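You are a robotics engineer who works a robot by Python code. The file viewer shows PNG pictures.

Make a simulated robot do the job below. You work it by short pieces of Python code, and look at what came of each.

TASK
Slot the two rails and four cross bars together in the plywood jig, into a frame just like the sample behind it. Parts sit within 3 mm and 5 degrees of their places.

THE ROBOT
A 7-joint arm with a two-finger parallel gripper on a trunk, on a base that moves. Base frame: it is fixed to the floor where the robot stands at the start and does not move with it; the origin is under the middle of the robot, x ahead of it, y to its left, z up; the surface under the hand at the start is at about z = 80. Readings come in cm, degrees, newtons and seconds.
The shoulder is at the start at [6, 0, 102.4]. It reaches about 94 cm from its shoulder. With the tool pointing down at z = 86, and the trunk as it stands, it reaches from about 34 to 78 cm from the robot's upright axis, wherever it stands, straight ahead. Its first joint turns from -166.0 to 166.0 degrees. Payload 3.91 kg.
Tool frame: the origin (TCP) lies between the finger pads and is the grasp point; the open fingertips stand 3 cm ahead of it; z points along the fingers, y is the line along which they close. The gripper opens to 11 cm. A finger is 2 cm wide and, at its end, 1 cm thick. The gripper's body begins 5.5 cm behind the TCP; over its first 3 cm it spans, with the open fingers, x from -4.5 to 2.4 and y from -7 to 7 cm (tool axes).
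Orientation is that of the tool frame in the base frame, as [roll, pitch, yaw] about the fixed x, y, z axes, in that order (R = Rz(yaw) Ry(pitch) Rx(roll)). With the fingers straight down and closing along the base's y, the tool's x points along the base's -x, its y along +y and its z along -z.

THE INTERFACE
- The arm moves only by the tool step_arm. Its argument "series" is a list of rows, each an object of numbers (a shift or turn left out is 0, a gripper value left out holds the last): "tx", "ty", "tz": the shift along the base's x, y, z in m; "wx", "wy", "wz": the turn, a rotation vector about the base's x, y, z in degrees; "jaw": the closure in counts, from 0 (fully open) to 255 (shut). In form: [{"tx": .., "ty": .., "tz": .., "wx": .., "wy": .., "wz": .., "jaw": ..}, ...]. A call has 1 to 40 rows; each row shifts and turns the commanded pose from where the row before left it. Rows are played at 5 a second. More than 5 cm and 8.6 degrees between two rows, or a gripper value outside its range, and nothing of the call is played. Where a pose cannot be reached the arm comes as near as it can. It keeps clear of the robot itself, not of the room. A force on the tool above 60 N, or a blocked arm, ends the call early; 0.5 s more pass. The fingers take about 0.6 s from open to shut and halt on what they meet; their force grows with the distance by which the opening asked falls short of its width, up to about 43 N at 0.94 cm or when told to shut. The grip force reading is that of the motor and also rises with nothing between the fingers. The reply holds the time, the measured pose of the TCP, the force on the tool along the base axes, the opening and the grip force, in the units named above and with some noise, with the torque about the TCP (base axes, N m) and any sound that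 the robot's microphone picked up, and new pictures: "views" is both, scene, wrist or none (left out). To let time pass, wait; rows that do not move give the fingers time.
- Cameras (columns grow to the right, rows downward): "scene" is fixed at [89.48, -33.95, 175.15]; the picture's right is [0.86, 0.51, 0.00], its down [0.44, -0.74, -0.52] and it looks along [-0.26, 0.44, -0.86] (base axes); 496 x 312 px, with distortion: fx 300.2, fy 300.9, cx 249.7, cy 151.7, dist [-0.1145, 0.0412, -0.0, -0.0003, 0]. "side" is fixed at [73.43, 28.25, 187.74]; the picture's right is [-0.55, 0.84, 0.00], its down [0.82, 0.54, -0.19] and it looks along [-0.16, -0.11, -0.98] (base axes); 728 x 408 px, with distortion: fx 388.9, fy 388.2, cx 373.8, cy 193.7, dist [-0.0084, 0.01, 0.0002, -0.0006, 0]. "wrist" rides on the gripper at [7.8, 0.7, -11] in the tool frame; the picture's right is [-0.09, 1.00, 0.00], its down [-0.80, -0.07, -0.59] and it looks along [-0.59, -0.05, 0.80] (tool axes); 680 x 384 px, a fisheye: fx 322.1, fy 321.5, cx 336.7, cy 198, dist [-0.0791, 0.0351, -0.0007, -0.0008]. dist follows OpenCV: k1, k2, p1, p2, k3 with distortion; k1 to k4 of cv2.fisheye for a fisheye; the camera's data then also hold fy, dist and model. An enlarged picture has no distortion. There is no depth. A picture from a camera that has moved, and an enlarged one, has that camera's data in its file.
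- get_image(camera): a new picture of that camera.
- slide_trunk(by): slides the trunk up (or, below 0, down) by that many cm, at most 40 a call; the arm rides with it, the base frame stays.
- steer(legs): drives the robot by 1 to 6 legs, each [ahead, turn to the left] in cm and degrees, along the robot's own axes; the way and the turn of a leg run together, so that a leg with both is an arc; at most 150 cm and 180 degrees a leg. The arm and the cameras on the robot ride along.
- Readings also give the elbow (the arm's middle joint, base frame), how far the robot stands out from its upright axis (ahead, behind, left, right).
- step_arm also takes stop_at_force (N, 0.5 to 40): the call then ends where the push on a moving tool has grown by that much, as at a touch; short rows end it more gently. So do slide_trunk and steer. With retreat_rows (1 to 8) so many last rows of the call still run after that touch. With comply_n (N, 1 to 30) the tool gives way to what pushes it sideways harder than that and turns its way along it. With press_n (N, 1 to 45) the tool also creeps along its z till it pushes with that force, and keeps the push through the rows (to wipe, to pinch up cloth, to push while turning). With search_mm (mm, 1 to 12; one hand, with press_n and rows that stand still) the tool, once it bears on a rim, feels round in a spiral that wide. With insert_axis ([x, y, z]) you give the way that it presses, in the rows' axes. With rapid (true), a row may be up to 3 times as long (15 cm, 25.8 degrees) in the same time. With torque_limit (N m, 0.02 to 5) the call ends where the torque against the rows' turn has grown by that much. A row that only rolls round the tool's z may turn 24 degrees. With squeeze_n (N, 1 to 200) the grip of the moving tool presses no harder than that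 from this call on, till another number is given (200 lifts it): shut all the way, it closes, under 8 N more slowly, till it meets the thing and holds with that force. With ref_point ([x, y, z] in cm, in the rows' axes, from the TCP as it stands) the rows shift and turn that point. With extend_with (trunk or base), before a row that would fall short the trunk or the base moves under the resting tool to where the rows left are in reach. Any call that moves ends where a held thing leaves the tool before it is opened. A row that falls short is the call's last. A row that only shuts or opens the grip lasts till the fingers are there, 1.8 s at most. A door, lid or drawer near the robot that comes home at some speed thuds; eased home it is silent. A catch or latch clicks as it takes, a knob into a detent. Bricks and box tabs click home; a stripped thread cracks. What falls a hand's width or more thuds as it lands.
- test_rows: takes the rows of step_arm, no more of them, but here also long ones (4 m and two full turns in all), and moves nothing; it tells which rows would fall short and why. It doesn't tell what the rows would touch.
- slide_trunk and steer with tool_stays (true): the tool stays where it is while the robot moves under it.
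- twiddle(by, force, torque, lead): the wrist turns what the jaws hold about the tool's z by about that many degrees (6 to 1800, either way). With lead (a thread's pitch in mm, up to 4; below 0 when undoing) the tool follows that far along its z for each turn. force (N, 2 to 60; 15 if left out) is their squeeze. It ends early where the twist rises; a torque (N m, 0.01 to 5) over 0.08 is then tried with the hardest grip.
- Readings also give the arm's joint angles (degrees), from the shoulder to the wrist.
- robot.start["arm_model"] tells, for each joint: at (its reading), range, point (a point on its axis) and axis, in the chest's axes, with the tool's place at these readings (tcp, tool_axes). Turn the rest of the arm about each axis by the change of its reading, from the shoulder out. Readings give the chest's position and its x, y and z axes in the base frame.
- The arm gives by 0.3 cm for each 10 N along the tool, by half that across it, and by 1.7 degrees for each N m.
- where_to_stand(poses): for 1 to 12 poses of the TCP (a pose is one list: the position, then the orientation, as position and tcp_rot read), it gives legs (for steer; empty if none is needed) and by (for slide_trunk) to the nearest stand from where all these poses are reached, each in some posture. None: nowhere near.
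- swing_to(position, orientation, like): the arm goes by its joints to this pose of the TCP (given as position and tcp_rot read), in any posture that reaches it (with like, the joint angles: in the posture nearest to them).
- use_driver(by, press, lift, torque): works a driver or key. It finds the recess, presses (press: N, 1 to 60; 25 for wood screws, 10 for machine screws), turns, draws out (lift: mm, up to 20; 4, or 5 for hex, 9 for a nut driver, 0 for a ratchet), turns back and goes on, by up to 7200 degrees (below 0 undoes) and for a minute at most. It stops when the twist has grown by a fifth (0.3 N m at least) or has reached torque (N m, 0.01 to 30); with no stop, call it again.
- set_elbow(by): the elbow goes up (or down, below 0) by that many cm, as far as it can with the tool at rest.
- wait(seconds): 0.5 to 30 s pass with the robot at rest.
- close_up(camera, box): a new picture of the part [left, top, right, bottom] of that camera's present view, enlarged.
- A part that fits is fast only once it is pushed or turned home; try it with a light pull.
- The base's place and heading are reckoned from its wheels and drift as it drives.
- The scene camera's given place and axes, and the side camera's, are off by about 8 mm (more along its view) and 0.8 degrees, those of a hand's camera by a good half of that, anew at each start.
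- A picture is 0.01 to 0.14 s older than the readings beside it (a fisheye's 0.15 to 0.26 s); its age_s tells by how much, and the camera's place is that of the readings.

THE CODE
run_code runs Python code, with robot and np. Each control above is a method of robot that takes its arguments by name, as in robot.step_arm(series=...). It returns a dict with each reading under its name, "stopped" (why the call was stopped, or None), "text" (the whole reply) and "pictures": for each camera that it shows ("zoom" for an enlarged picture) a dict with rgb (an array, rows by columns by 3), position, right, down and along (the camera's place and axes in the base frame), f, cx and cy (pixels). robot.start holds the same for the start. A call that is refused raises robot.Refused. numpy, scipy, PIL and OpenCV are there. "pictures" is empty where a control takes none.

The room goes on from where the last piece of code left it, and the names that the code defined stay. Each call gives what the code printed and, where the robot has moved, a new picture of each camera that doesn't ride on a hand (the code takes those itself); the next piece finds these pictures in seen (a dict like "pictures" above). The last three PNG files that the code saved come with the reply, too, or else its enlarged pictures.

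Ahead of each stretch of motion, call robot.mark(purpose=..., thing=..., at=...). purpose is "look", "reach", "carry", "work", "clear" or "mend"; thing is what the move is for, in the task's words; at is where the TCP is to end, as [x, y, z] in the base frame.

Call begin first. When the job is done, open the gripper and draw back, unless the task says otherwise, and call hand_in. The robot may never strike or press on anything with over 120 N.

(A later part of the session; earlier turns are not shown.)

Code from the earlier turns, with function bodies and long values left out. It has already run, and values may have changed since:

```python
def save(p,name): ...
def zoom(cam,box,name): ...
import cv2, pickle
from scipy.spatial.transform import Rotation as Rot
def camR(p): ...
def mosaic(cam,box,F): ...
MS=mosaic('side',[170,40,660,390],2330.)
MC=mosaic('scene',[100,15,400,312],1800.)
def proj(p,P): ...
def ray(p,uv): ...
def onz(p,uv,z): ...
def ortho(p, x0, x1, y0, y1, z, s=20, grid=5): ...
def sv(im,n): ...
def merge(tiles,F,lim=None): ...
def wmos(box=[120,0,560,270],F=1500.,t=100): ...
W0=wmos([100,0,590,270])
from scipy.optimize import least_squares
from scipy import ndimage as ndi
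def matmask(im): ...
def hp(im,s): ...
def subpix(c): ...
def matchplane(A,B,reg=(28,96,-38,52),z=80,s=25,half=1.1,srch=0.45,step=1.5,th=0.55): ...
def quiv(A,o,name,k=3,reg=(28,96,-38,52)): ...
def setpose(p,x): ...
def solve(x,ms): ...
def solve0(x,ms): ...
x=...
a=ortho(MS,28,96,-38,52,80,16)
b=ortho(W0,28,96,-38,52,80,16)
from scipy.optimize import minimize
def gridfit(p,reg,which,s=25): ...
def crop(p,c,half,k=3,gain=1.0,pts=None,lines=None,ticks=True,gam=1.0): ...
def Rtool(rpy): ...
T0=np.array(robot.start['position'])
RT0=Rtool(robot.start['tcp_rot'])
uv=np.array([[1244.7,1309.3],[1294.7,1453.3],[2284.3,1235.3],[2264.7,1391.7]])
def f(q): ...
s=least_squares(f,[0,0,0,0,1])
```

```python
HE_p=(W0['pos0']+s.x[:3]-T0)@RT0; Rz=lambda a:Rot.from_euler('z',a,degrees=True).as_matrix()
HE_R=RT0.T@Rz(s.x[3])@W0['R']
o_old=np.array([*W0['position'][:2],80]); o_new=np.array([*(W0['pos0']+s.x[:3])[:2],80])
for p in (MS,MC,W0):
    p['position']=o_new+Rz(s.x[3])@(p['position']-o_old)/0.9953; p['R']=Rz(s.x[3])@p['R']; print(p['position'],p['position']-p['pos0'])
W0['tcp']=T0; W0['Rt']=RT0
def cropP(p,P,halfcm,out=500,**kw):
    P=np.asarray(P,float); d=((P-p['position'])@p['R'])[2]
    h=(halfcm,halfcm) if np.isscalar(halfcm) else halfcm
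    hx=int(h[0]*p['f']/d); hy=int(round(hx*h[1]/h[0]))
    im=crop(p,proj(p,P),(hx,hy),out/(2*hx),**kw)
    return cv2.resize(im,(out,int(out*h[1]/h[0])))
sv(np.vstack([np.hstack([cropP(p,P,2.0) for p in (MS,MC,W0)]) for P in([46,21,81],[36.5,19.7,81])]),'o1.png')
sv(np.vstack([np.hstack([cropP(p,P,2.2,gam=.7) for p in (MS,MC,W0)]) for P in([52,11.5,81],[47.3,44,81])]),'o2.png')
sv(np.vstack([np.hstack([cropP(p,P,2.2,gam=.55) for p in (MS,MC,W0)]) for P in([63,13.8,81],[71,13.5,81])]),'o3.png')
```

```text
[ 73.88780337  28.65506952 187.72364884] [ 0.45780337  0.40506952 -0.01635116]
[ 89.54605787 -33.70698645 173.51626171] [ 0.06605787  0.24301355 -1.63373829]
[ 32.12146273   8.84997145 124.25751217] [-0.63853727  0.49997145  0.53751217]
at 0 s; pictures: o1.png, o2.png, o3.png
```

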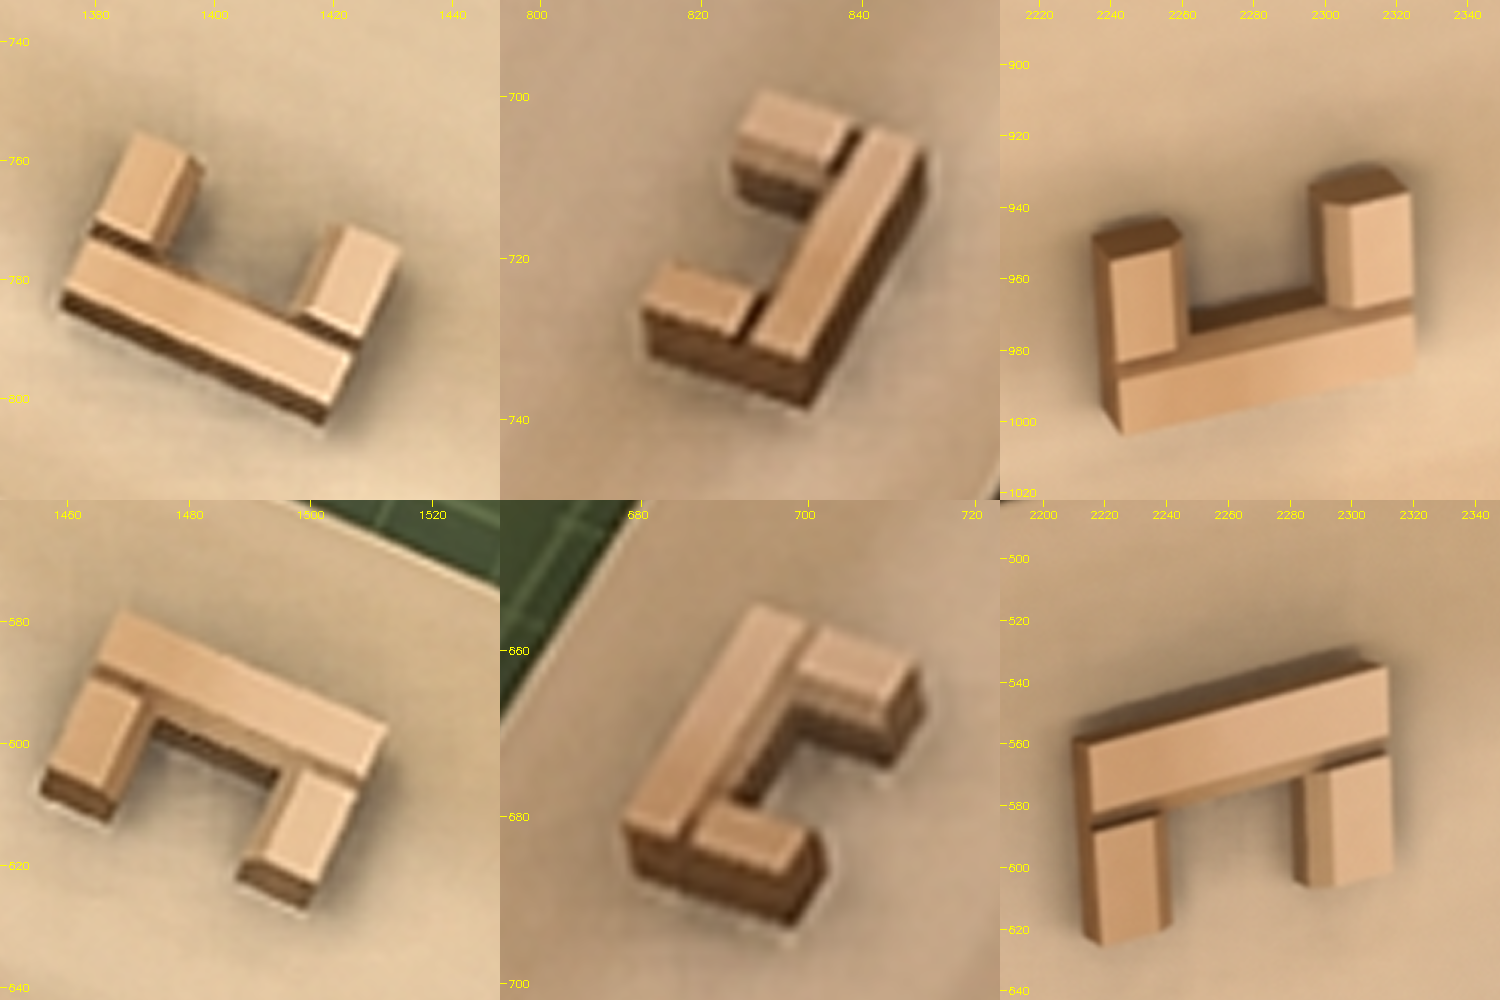

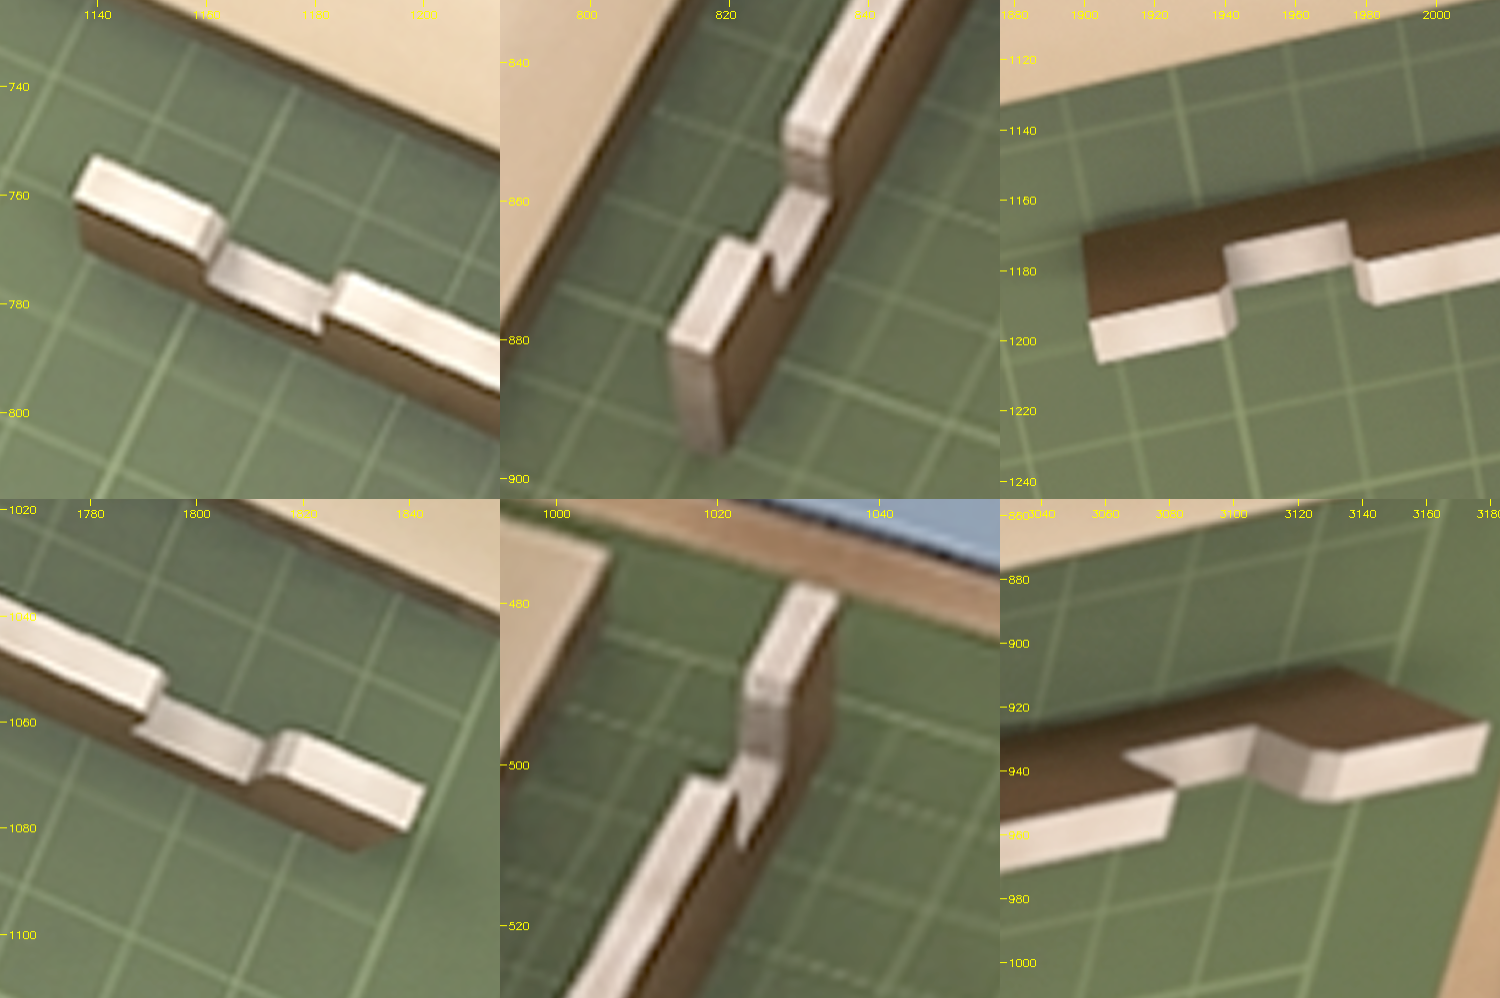

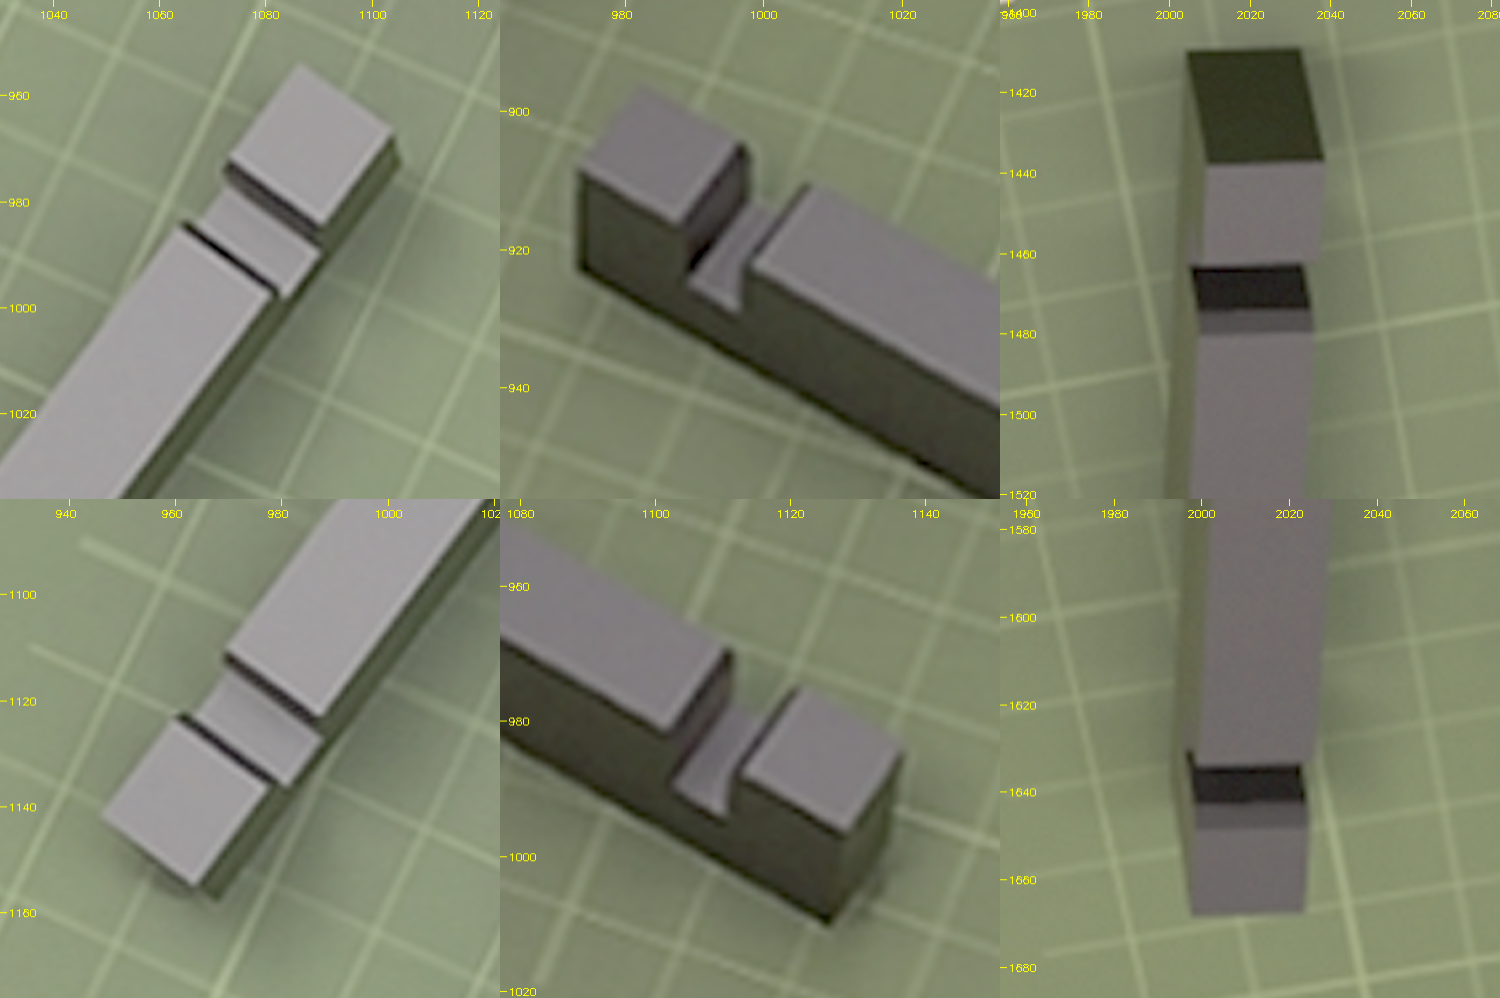

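```python
def profile(L,H,top=(),bot=(),nw=0.5,nd=0.9,cw=0.1,ch=0.15,ndb=None):
    ndb=nd if ndb is None else ndb
    P=[(-L/2,0)]
    for c in sorted(bot): P+=[(c-nw/2-cw,0),(c-nw/2,ch),(c-nw/2,ndb),(c+nw/2,ndb),(c+nw/2,ch),(c+nw/2+cw,0)]
    P+=[(L/2,0),(L/2,H)]
    for c in sorted(top)[::-1]: P+=[(c+nw/2+cw,H),(c+nw/2,H-ch),(c+nw/2,H-nd),(c-nw/2,H-nd),(c-nw/2,H-ch),(c-nw/2-cw,H)]
    P+=[(-L/2,H)]
    return np.array(P,float)
def prism(prof,W,R,t): return dict(prof=prof,W=W,R=R,t=np.asarray(t,float))
def edges(pr):
    P=pr['prof']; n=len(P); A=np.c_[P[:,0],np.full(n,-pr['W']/2),P[:,1]]; B=A*[1,-1,1]
    E=np.concatenate([np.stack([A,np.roll(A,-1,0)],1),np.stack([B,np.roll(B,-1,0)],1),np.stack([A,B],1)])
    return E@pr['R'].T+pr['t']
def inpoly(P,x,y):
    c=np.zeros(x.shape,bool)
    for (x1,y1),(x2,y2) in zip(P,np.roll(P,-1,0)):
        if y1!=y2: c^=((y1>y)!=(y2>y))&(x<(x2-x1)*(y-y1)/(y2-y1)+x1)
    return c
STEPS=np.concatenate([np.arange(0.02,1,0.04),np.arange(1,4,0.1),np.arange(4,22,0.25)])
def visible(Q,cam,prs):
    d=cam-Q; D=np.linalg.norm(d,axis=1,keepdims=True); d/=D; v=np.ones(len(Q),bool)
    for pr in prs:
        q=(Q-pr['t'])@pr['R']; e=d@pr['R']; S=q[:,None]+e[:,None]*STEPS[None,:,None]
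        lo=pr['prof'].min(0); hi=pr['prof'].max(0)
        m=(abs(S[...,1])<pr['W']/2-1e-4)&(S[...,0]>lo[0])&(S[...,0]<hi[0])&(S[...,2]>lo[1])&(S[...,2]<hi[1])&(STEPS[None]<D)
        ins=np.zeros(m.shape,bool); ins[m]=inpoly(pr['prof'],S[m][:,0],S[m][:,2]); v&=~ins.any(1)
    return v
def samples(E,ds=0.12,nmax=40,minlen=0.25):
    I=[];T=[]
    for i,e in enumerate(E):
        l=np.linalg.norm(e[1]-e[0])
        if l<minlen: continue
        n=int(np.clip(l/ds,3,nmax)); m=min(0.25,0.1/l)
        I+=[i]*n; T+=list(np.linspace(m,1-m,n))
    return np.array(I),np.array(T)
def prep(p):
    if 'g' not in p: p['g']=cv2.GaussianBlur(p['rgb'].astype(np.float32),(0,0),0.8)
    return p['g']
def findedge(p,uv,nrm,rng,minG=2.0):
    g=prep(p); st=0.5; o=np.arange(-rng-1,rng+1.01,st); tg=nrm[:,::-1]*[1,-1]; S=0
    for k in(-1,0,1):
        q=(uv[:,None]+nrm[:,None]*o[None,:,None]+k*tg[:,None]).astype(np.float32)
        S=S+cv2.remap(g,q[...,0],q[...,1],cv2.INTER_CUBIC)/3
    G=np.linalg.norm(S[:,2:]-S[:,:-2],axis=2); oo=o[1:-1]
    pk=np.zeros(G.shape,bool); pk[:,1:-1]=(G[:,1:-1]>=G[:,2:])&(G[:,1:-1]>G[:,:-2])
    sc=np.sqrt(G)*pk*np.exp(-0.5*(oo/(rng*0.8))**2); j=np.clip(sc.argmax(1),1,len(oo)-2); i=np.arange(len(j))
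    den=G[i,j-1]-2*G[i,j]+G[i,j+1]; d=oo[j]+st*0.5*(G[i,j-1]-G[i,j+1])/np.where(abs(den)<1e-6,-1,den)
    return d,(sc.max(1)>0)&(G[i,j]>minG)&(S.sum(2).min(1)>1),G[i,j]
def fit(model,par,free,views,rngs=(0.25,0.15,0.1,0.08),occ=lambda v:[],prior={},verbose=True,maxpx=40):
    par=dict(par)
    for rg in rngs:
        prs=model(par); E=np.concatenate([edges(q) for q in prs]); I,T=samples(E); data=[]
        for v in views:
            Q=E[I,0]*(1-T[:,None])+E[I,1]*T[:,None]; dep=((Q-v['position'])@v['R'])[:,2]
            uv=proj(v,Q); h,w=v['rgb'].shape[:2]
            k=(dep>1)&(uv[:,0]>10)&(uv[:,0]<w-10)&(uv[:,1]>10)&(uv[:,1]<h-10)
            if k.sum()==0: continue
            k[k]=visible(Q[k],v['position'],prs+occ(v))
            if 'ok' in v: k&=v['ok'](Q)
            if k.sum()==0: continue
            dd=E[I,1]-E[I,0]; dd/=np.linalg.norm(dd,axis=1,keepdims=True)
            t=proj(v,Q+0.01*dd)-uv; t/=np.linalg.norm(t,axis=1,keepdims=True); n=t[:,::-1]*[1,-1]
            pxcm=v['f']/np.median(dep[k]); rng=float(np.clip(rg*pxcm,1.5,maxpx))
            d,ok,G=findedge(v,uv[k],n[k],rng)
            tgt=uv[k]+n[k]*d[:,None]; sig=max(0.5,0.012*pxcm)
            data.append((v,I[k][ok],T[k][ok],tgt[ok],n[k][ok],np.sqrt(np.clip(G[ok]/15,0.1,1))/sig))
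        def f(x):
            q=dict(par); q.update(zip(free,x)); E=np.concatenate([edges(a) for a in model(q)])
            r=[((proj(v,E[I,0]*(1-T[:,None])+E[I,1]*T[:,None])-tg)*n).sum(1)*w for v,I,T,tg,n,w in data]
            r=[np.sign(a)*np.sqrt(np.log1p(a*a)) for a in r]
            r.append(np.array([(q[k]-m)/s for k,(m,s) in prior.items() if k in free]))
            r.append((x-x0)/1.0)
            return np.concatenate(r)
        x0=np.array([par[k] for k in free],float); s=least_squares(f,x0); par.update(zip(free,s.x))
    if verbose:
        sd=np.sqrt(np.diag(np.linalg.inv(s.jac.T@s.jac)))
        print(' '.join('%s=%.3f(%.3f)'%(k,par[k],e) for k,e in zip(free,sd)),'| n',[len(d[1]) for d in data],'rms %.2f'%np.sqrt(np.mean(s.fun**2)))
    return par
def lines(v,prs,occ=[]):
    E=np.concatenate([edges(q) for q in prs]); A=[];B=[]
    for e in E:
        n=int(np.clip(np.linalg.norm(e[1]-e[0])/0.2,1,150)); t=np.linspace(0,1,n+1)[:,None]; P=e[0]*(1-t)+e[1]*t; A+=list(P[:-1]); B+=list(P[1:])
    A=np.array(A);B=np.array(B); k=visible((A+B)/2,v['position'],prs+occ)&(((A-v['position'])@v['R'])[:,2]>2)
    return list(zip(proj(v,A[k]),proj(v,B[k])))
def PR(q): return Rot.from_euler('xyz',[q.get('roll',0),q.get('pitch',0),q['yaw']],degrees=True).as_matrix()
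def mblack(q): return [prism(profile(q['L'],q['H'],top=(-q['S']/2,q['S']/2),nw=q['nw'],nd=q['nd'],cw=q['cw'],ch=q['ch']),q['W'],PR(q),[q['x'],q['y'],q['z']])]
def mbrown(q): return [prism(profile(q['L'],q['H'],bot=(-q['S']/2,q['S']/2),nw=q['nw'],nd=q['nd'],cw=q['cw'],ch=q['ch']),q['W'],PR(q),[q['x'],q['y'],q['z']])]
def mrail(q): return [prism(profile(q['L'],q['H'],top=(q['t1'],q['t2']),bot=(q['b1'],q['b2']),nw=q['nw'],nd=q['nd'],ndb=q['ndb'],cw=q['cw'],ch=q['ch']),q['W'],PR(q),[q['x'],q['y'],q['z']])]
old=dict(MS); old['position']=MS['pos0']; old['R']=MS['R0']
def fromold(x,y,z0,z=81.8): return onz(MS,proj(old,[x,y,z0]),z)
def ends(a,b):
    c=(a+b)/2; d=b-a; return dict(x=c[0],y=c[1],z=80.,yaw=np.degrees(np.arctan2(d[1],d[0])),L=np.linalg.norm(d))
o2=lambda u,v:fromold(43+v/36,6+u/36,81.8)
bd=dict(H=1.8,W=1.0,nw=0.5,nd=0.9,cw=0.1,ch=0.15)
BL={**bd,**ends(o2(246,636),o2(227,1021))}; BL['S']=BL['L']-2.8
BS={**bd,**ends(o2(1053,497),o2(1016,846))}; BS['S']=BS['L']-2.8
V0=[MS,MC,W0]
for nm in('BL','BS'):
    q=fit(mblack,globals()[nm],['x','y','yaw','L','H','W'],V0,rngs=(0.3,0.2,0.1))
    q=fit(mblack,q,['x','y','z','yaw','L','H','W','S','nw','nd','cw','ch'],V0,rngs=(0.1,0.08,0.06)); globals()[nm]=q
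sv(np.vstack([np.hstack([cropP(p,[q['x'],q['y'],81],6,gam=.6,lines=lines(p,mblack(q))) for p in V0]) for q in(BL,BS)]),'o1.png')
```

```text
x=66.865(0.002) y=13.590(0.001) yaw=-2.462(0.017) L=10.705(0.005) H=1.805(0.004) W=1.006(0.002) | n [352, 344, 308] rms 0.52
x=66.866(0.002) y=13.590(0.001) z=80.004(0.008) yaw=-2.462(0.017) L=10.706(0.005) H=1.808(0.009) W=1.007(0.002) S=7.901(0.004) nw=0.511(0.005) nd=0.928(0.017) cw=0.119(0.004) ch=0.186(0.009) | n [353, 345, 300] rms 0.40
x=62.317(0.002) y=35.738(0.001) yaw=-5.655(0.021) L=9.715(0.005) H=1.800(0.003) W=1.007(0.002) | n [345, 341, 297] rms 0.67
x=62.315(0.002) y=35.734(0.002) z=80.015(0.005) yaw=-5.656(0.021) L=9.719(0.005) H=1.792(0.005) W=1.010(0.002) S=6.911(0.003) nw=0.519(0.005) nd=0.909(0.007) cw=0.115(0.004) ch=0.196(0.009) | n [340, 336, 288] rms 0.48
at 0 s; pictures: o1.png
```

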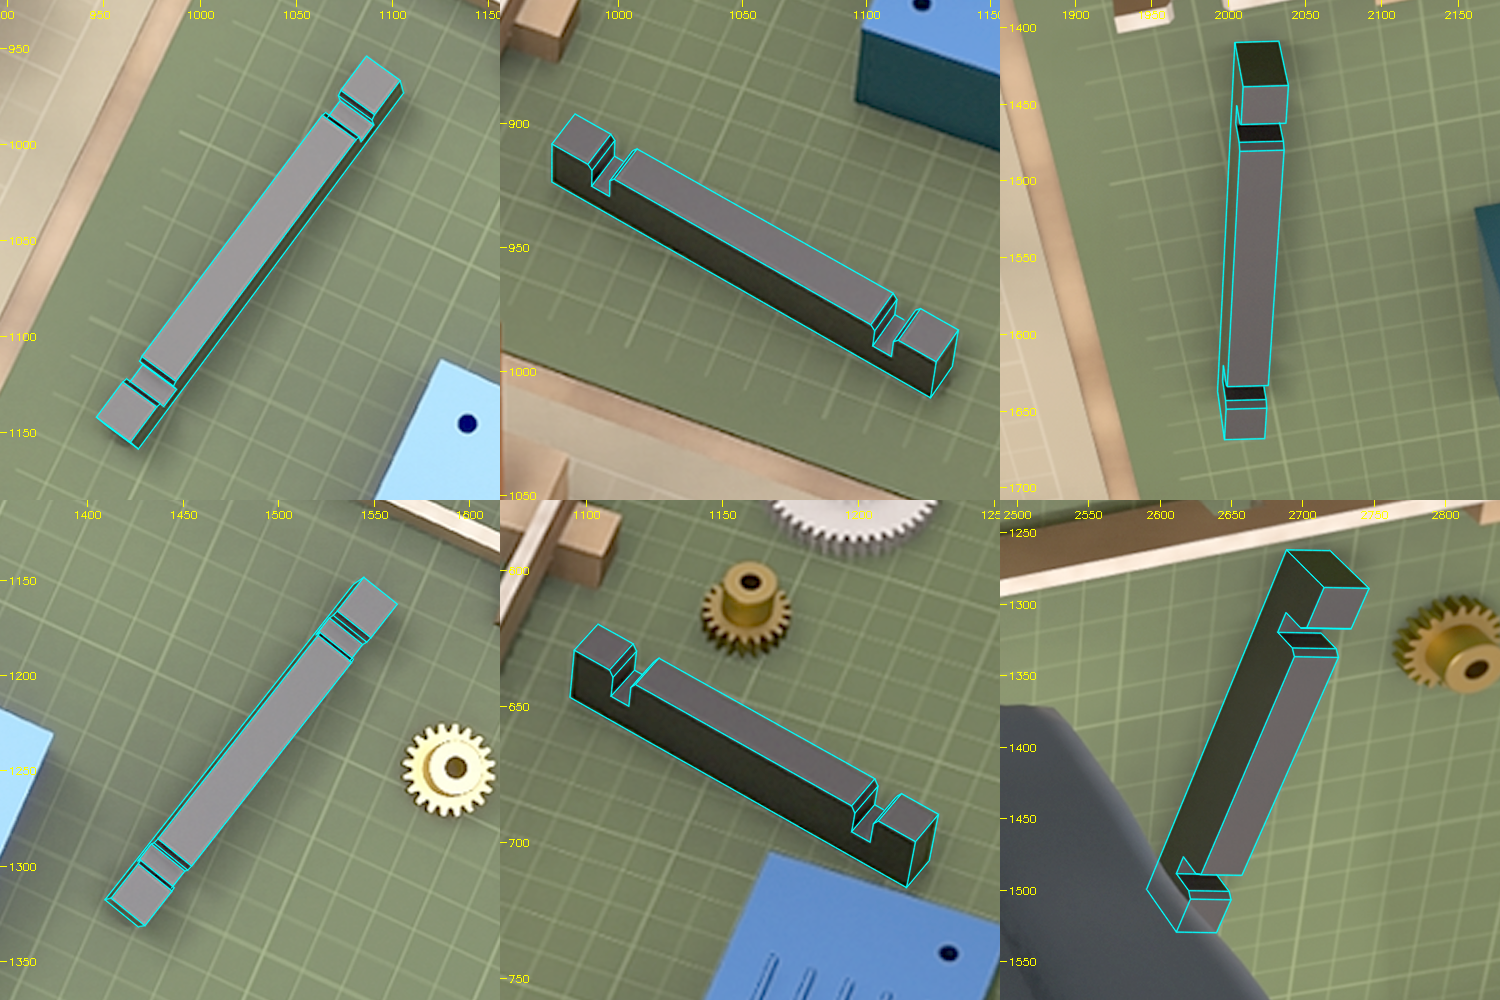

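```python
bd=dict(H=1.8,W=1.0,nw=0.51,nd=0.91,cw=0.12,ch=0.2)
BL.update(bd,L=10.7,S=7.9,z=80.); BS.update(bd,L=9.7,S=6.9,z=80.)
def fingers(tcp,Rt,w):
    pr=np.array([[-1.0,-6],[1.0,-6],[1.0,3.05],[-1.0,3.05]]); pr2=np.array([[-1.1,-6],[1.1,-6],[1.1,0.5],[-1.1,0.5]])
    out=[prism(pr,1.1,Rt,tcp+Rt@[0,sg*(w/2+0.53),0]) for sg in(-1,1)]+[prism(pr2,1.9,Rt,tcp+Rt@[0,sg*(w/2+0.93),0]) for sg in(-1,1)]
    out.append(prism(np.array([[-4.5,-12],[2.5,-12],[2.5,-5.3],[-4.5,-5.3]]),15,Rt,tcp))
    return out
DZ=0.337
W0['occ']=fingers(T0+[0,0,DZ],RT0,10.98)
occ=lambda v:v.get('occ',[])
rd=dict(H=1.8,W=0.4,nw=1.1,nd=0.9,ndb=0.9,cw=0.12,ch=0.2,t1=-16,t2=16,b1=-5.5,b2=5.5)
RA={**rd,**ends(o2(111,303),o2(1384,127))}; RB={**rd,**ends(o2(123,550),o2(1401,365))}; RB['z']=80.3
for nm in('RA','RB'):
    q=fit(mrail,globals()[nm],['x','y','z','yaw','L'],V0,rngs=(0.3,0.2,0.1),occ=occ)
    q=fit(mrail,q,['x','y','z','yaw','L','H','W','nw','nd','t1','t2','b1','b2'],V0,rngs=(0.15,0.1,0.06),occ=occ); globals()[nm]=q
o1=lambda u,v:fromold(25+v/12,-40+u/12,80)
WS={**bd,**ends(o1(60,382),o1(169,372))}; WS['S']=5.95
WL={**bd,**ends(o1(378,552),o1(520,551))}; WL['S']=8.85
for nm in('WS','WL'):
    q=fit(mbrown,globals()[nm],['x','y','yaw','L'],V0,rngs=(0.3,0.2,0.1))
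    q=fit(mbrown,q,['x','y','z','yaw','L','H','W','S'],V0,rngs=(0.1,0.08,0.06)); globals()[nm]=q
sv(np.vstack([np.hstack([cropP(p,[q['x'],q['y'],81],6.5,gam=.6,lines=lines(p,mbrown(q))) for p in V0]) for q in(WS,WL)]),'o1.png')
loc=lambda q,P:PR(q)@np.array(P,float)+[q['x'],q['y'],q['z']]
sv(np.vstack([np.hstack([cropP(p,loc(q,[s,0,.9]),1.8,out=375,gam=.6,lines=lines(p,mrail(q))) for s in(-16.3,-5.5,5.5,16.3)]) for q in(RA,RB) for p in(MS,W0)]),'o2.png')
```

```text
x=49.765(0.001) y=27.670(0.002) z=79.994(0.002) yaw=98.446(0.004) L=35.635(0.006) | n [403, 415, 390] rms 0.62
x=49.764(0.001) y=27.670(0.003) z=80.006(0.005) yaw=98.446(0.004) L=35.628(0.006) H=1.794(0.006) W=0.417(0.002) nw=1.087(0.003) nd=0.917(0.006) t1=-16.026(0.004) t2=16.028(0.004) b1=-5.508(0.006) b2=5.519(0.007) | n [401, 412, 376] rms 0.40
x=56.471(0.001) y=28.080(0.003) z=80.124(0.003) yaw=98.745(0.006) L=35.513(0.009) | n [392, 400, 263] rms 0.81
x=56.469(0.001) y=28.060(0.005) z=80.158(0.005) yaw=98.756(0.005) L=35.488(0.009) H=1.739(0.008) W=0.416(0.003) nw=1.029(0.006) nd=0.932(0.009) t1=-16.010(0.007) t2=16.052(0.008) b1=-5.442(0.009) b2=5.572(0.008) | n [377, 399, 244] rms 0.73
x=57.905(0.001) y=-28.405(0.002) yaw=95.932(0.021) L=8.771(0.004) | n [230, 234, 238] rms 0.41
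x=57.906(0.001) y=-28.407(0.002) z=79.999(0.004) yaw=95.935(0.020) L=8.769(0.004) H=1.789(0.005) W=1.011(0.002) S=5.963(0.009) | n [229, 234, 238] rms 0.32
x=71.930(0.001) y=-1.028(0.002) yaw=91.179(0.020) L=11.651(0.005) | n [230, 224, 205] rms 0.53
x=71.926(0.002) y=-1.027(0.002) z=80.021(0.005) yaw=91.166(0.020) L=11.650(0.005) H=1.786(0.006) W=1.009(0.003) S=8.844(0.013) | n [230, 226, 194] rms 0.47
at 0 s; pictures: o1.png, o2.png
```

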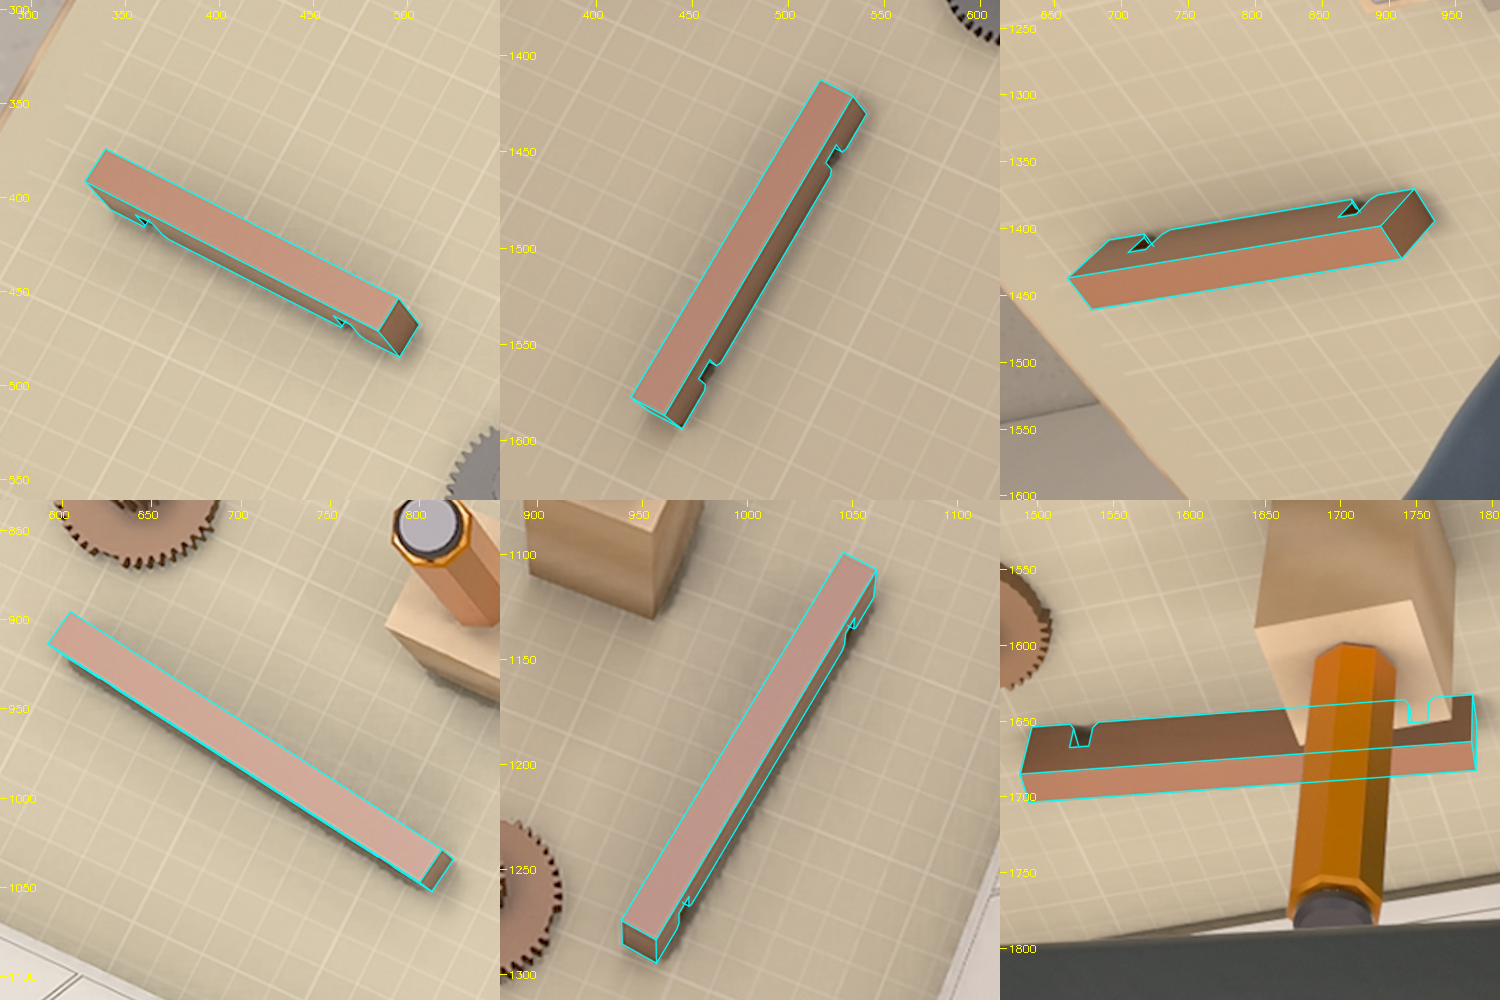

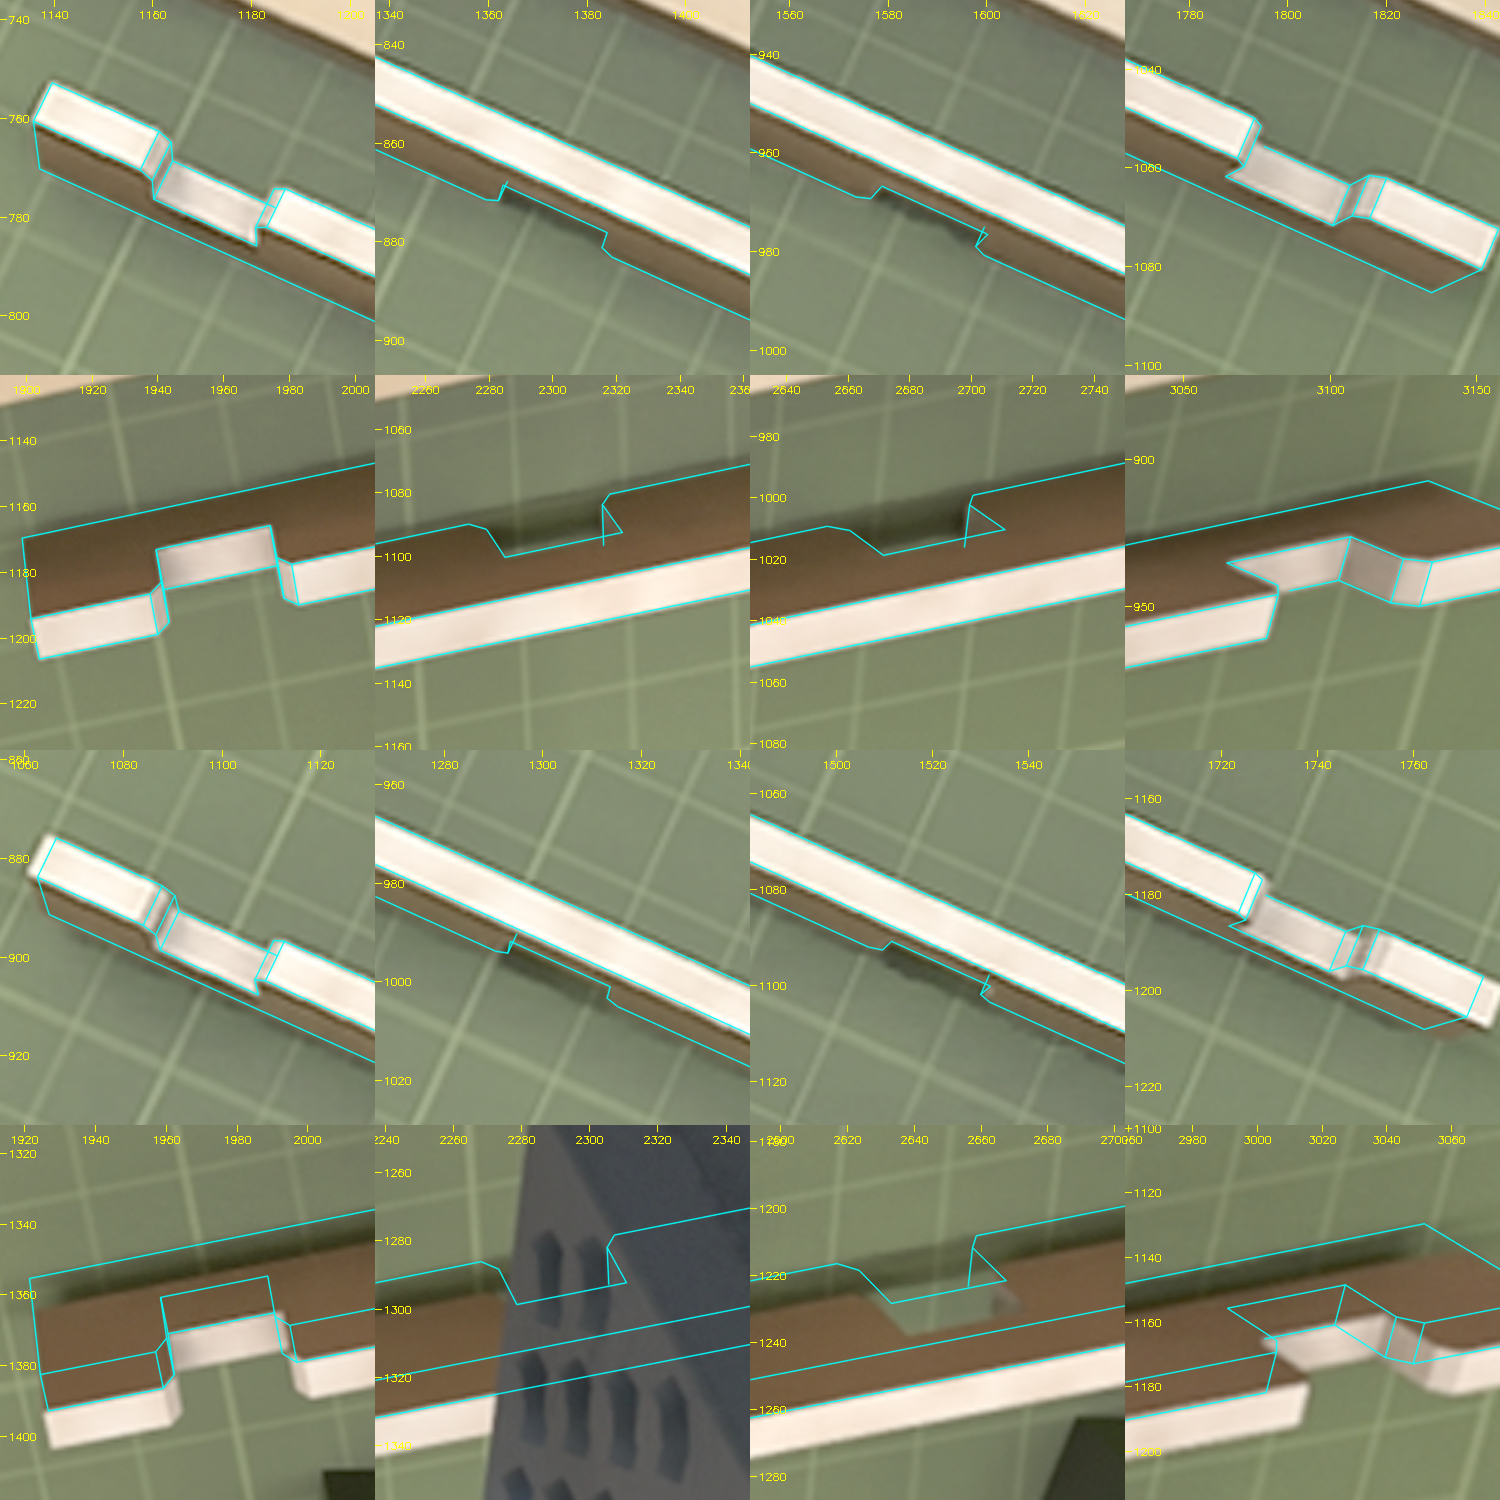

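```python
rd=dict(H=1.8,W=0.4,nw=1.09,nd=0.91,ndb=0.91,cw=0.12,ch=0.2,t1=-16.02,t2=16.02,b1=-5.506,b2=5.506,L=35.62)
RA.update(rd,z=80.); RB.update(rd,z=80.6,x=56.55)
RB=fit(mrail,{**RB,'roll':0},['x','y','z','yaw','roll'],V0,rngs=(0.2,0.1,0.06),occ=occ)
_=fit(mrail,RB,['x','y','z','yaw','L','H','W','nw','nd','t1','t2','b1','b2'],V0,rngs=(0.1,0.06),occ=occ)
_=fit(mrail,{**RA,'roll':0},['x','y','z','yaw','roll'],V0,rngs=(0.1,0.06),occ=occ)
WS.update(bd,L=8.76,S=5.96,z=80.); WL.update(bd,L=11.64,S=8.84,z=80.)
def mjig(q):
    # jig frame: x across the frame (away from robot), y along it (towards WIDE), z=0 on the board
    R=PR(q); t=np.array([q['x'],q['y'],q['z']]); out=[]; h=q['h']; c=q['c']; ch=q['ch']; T=q['T']; g=q['g']/2
    pf=np.array([(0,0),(T,0),(T,h),(c,h),(0,h-ch)])
    for yy,L in((-q['D']/2,q['L1']),(q['D']/2,q['L2'])):
        for sg in(-1,1):
            out.append(prism(pf,2*(g+T),R@Rz(90-90*sg),t+R@[sg*L/2,yy,0]))
            for s2 in(-1,1): out.append(prism(pf,q['a'],R@Rz(90*s2),t+R@[sg*(L/2-q['a']/2),yy+s2*g,0]))
    return out
c=np.mean([fromold(25+v/12,-40+u/12,80,81.2) for u,v in((704,125),(721,241),(835,100),(854,228))],0); print(c)
J=dict(x=c[0],y=c[1],z=80.6,yaw=8.75,h=0.8,c=0.15,ch=0.2,T=0.6,g=1.1,D=11,L1=9.8,L2=10.8,a=0.8)
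J=fit(mjig,J,['x','y','z','yaw'],V0,rngs=(0.3,0.15,0.1))
J=fit(mjig,J,list(J),V0,rngs=(0.1,0.08,0.06))
sv(np.vstack([np.hstack([cropP(p,loc(J,P),1.8,out=375,lines=lines(p,mjig(J))) for P in([-4.8,-5.5,.4],[4.8,-5.5,.4],[-5.3,5.5,.4],[5.3,5.5,.4])]) for p in V0]),'o1.png')
sv(np.hstack([cropP(p,[66,2,87],9) for p in V0]),'o2.png')
```

```text
x=56.549(0.002) y=28.132(0.002) z=80.598(0.002) yaw=98.756(0.004) roll=0.161(0.071) | n [399, 413, 357] rms 0.50
x=56.549(0.001) y=28.127(0.003) z=80.610(0.004) yaw=98.755(0.004) L=35.619(0.006) H=1.794(0.005) W=0.417(0.002) nw=1.089(0.004) nd=0.916(0.006) t1=-16.021(0.004) t2=16.031(0.004) b1=-5.496(0.009) b2=5.508(0.006) | n [396, 410, 356] rms 0.43
x=49.767(0.001) y=27.670(0.002) z=79.996(0.002) yaw=98.444(0.004) roll=-0.118(0.067) | n [401, 414, 378] rms 0.50
[40.63651363 25.7538407  81.2       ]
x=40.731(0.001) y=25.685(0.001) z=80.813(0.002) yaw=8.760(0.006) | n [777, 713, 760] rms 0.78
x=40.732(0.001) y=25.686(0.001) z=80.899(0.004) yaw=8.765(0.005) h=0.705(0.004) c=0.149(0.001) ch=0.207(0.004) T=0.608(0.001) g=1.074(0.002) D=11.013(0.001) L1=9.799(0.003) L2=10.792(0.002) a=0.802(0.002) | n [754, 699, 731] rms 0.56
at 0 s; pictures: o1.png, o2.png
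```

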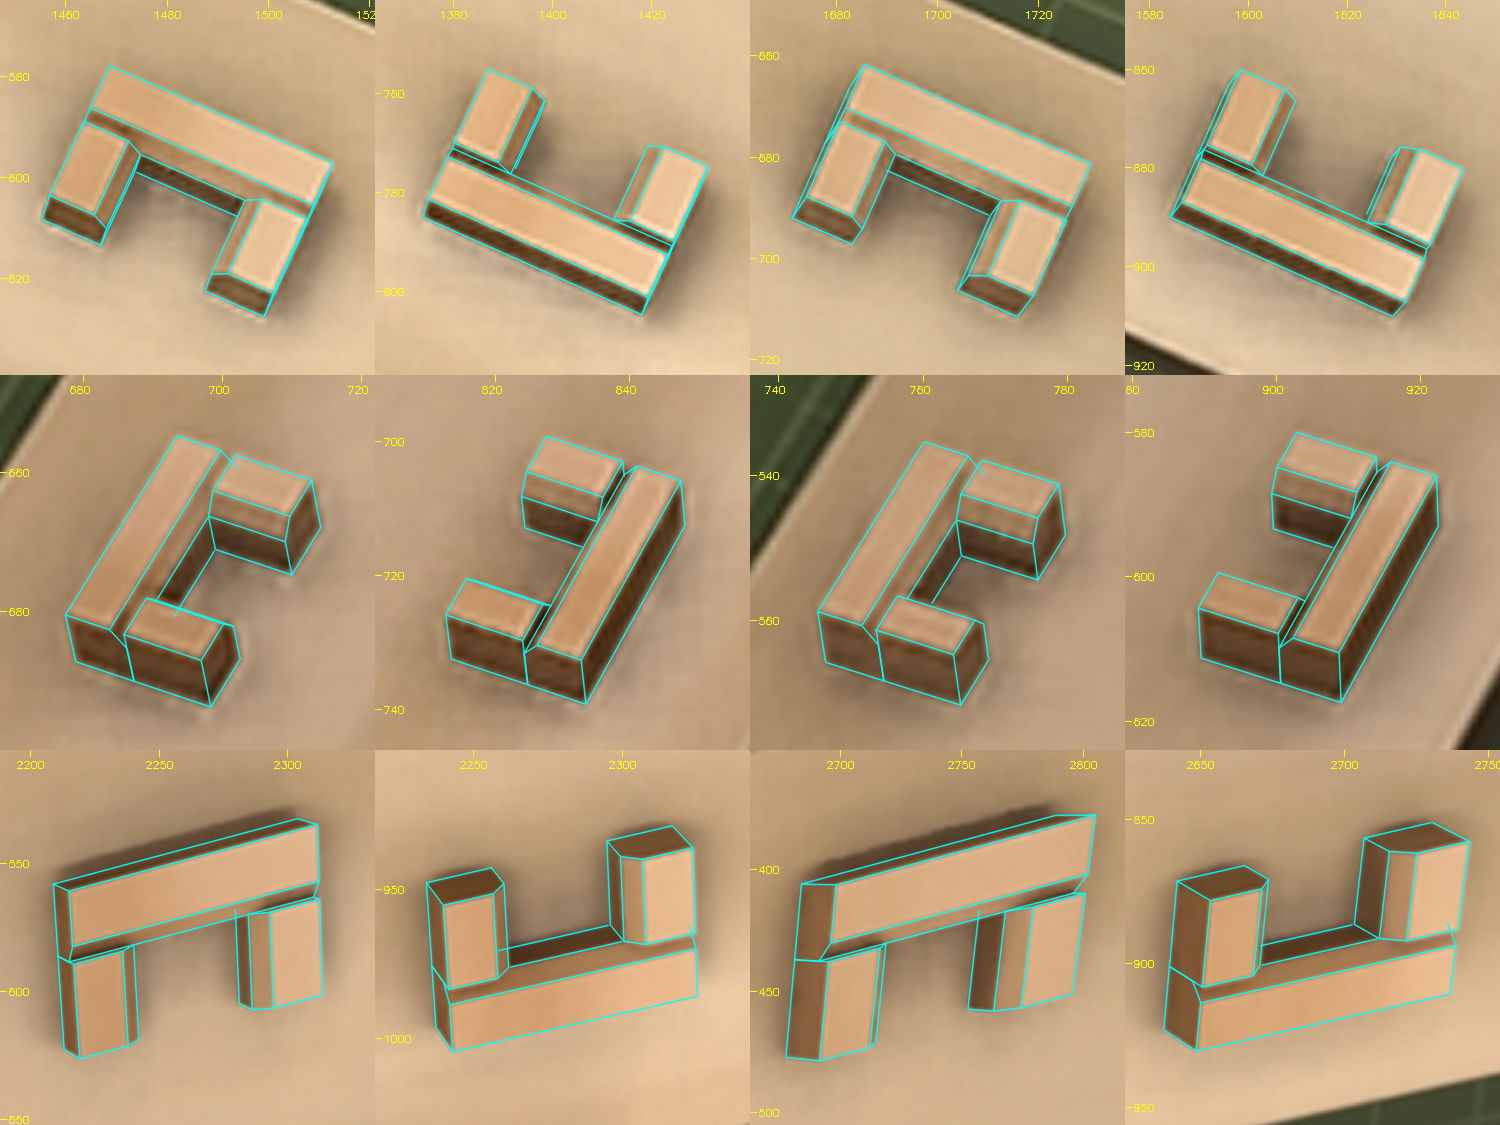

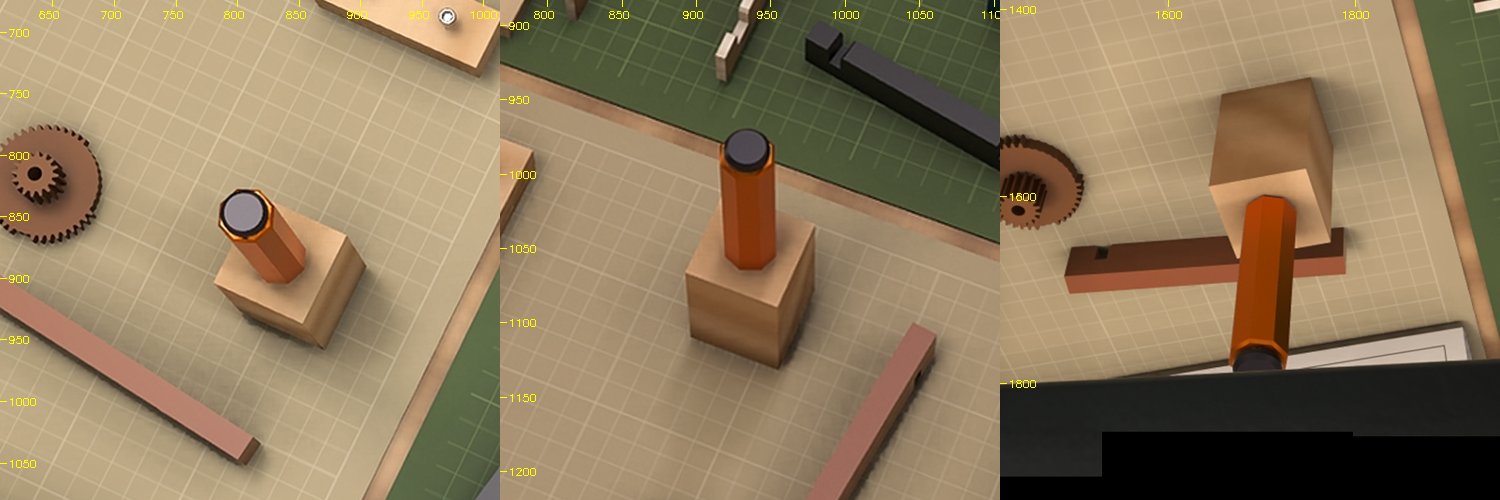

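```python
J.update(z=80.9,h=0.7,D=11.0,g=1.08,T=0.6,L1=9.79,L2=10.79,a=0.8,c=0.15,ch=0.2)
RB['roll']=0; RB['z']=80.6
TAP=np.degrees(np.arctan(0.5/11))
def targets(F):
    def mk(q,x,y,a):
        P=loc(F,[x,y,0]); r={k:v for k,v in q.items() if k not in('roll','pitch')}; r.update(x=P[0],y=P[1],z=P[2],yaw=F['yaw']+a); return r
    return dict(BS=mk(BS,0,-5.5,0),BL=mk(BL,0,5.5,0),Rn=mk(RA,-3.7,0,90+TAP),Rf=mk(RB,3.7,0,90-TAP),WS=mk(WS,0,-16,0),WL=mk(WL,0,16,0))
MOD=dict(BS=mblack,BL=mblack,Rn=mrail,Rf=mrail,WS=mbrown,WL=mbrown)
def mframe(F): return sum([MOD[k](q) for k,q in targets(F).items()],[])
c=fromold(68+400/36,10+742/36,81.8)
SM=fit(mframe,dict(x=c[0],y=c[1],z=80,yaw=8.75),['x','y','z','yaw'],[MS,MC],rngs=(0.25,0.1))
def tri(obs):
    A=np.zeros((3,3));b=np.zeros(3)
    for p,uv in obs:
        d=ray(p,uv); M=np.eye(3)-np.outer(d,d); A+=M; b+=M@p['position']
    return np.linalg.solve(A,b)
print('driver top',tri([(MS,(804,846)),(MC,(933,983))]))
sv(cropP(MS,[SM['x'],SM['y'],81],(20,13),out=1500,lines=lines(MS,mframe(SM))),'o1.png')
oldc=dict(MC); oldc['position']=MC['pos0']; oldc['R']=MC['R0']
for nm,a,b in(('blue',(693,488),(729,502)),('blue2',(849,465),(885,480)),('blue3',(858,537),(895,551)),('card low',(580,617),(594,638)),('card top',(542,866),(834,833)),('tray',(190,512),(207,529)),('servo',(1092,366),(1128,380)),('post',(193,213),(240,218)),('wgear',(1014,412),(1040,429))):
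    print(nm,tri([(MS,proj(old,[25+a[1]/12,-40+a[0]/12,80])),(MC,proj(oldc,[25+b[1]/12,-40+b[0]/12,80]))]).round(1))
TG=targets(J)
for k,q in TG.items(): print(k,[round(q[a],3) for a in('x','y','z','yaw')])
```

```text
x=79.800(0.001) y=31.709(0.001) z=80.012(0.003) yaw=8.764(0.004) | n [1701, 1534] rms 0.63
driver top [65.53038218  2.64029269 93.20373607]
blue [66.7 19.1 83.4]
blue2 [64.8 31.7 83.3]
blue3 [70.5 32.4 83.4]
card low [77.3  9.6 80.7]
card top [ 92.1  11.9 106.4]
tray [ 68.8 -22.2  81.6]
servo [56.6 51.3 83.2]
post [ 45.5 -20.2  85.5]
wgear [60.2 45.2 82.1]
BS [np.float64(41.57), np.float64(20.25), np.float64(80.9), np.float64(8.765)]
BL [np.float64(39.894), np.float64(31.122), np.float64(80.9), np.float64(8.765)]
Rn [np.float64(37.075), np.float64(25.122), np.float64(80.9), np.float64(101.368)]
Rf [np.float64(44.389), np.float64(26.25), np.float64(80.9), np.float64(96.162)]
WS [np.float64(43.17), np.float64(9.873), np.float64(80.9), np.float64(8.765)]
WL [np.float64(38.294), np.float64(41.499), np.float64(80.9), np.float64(8.765)]
at 0 s; pictures: o1.png
```

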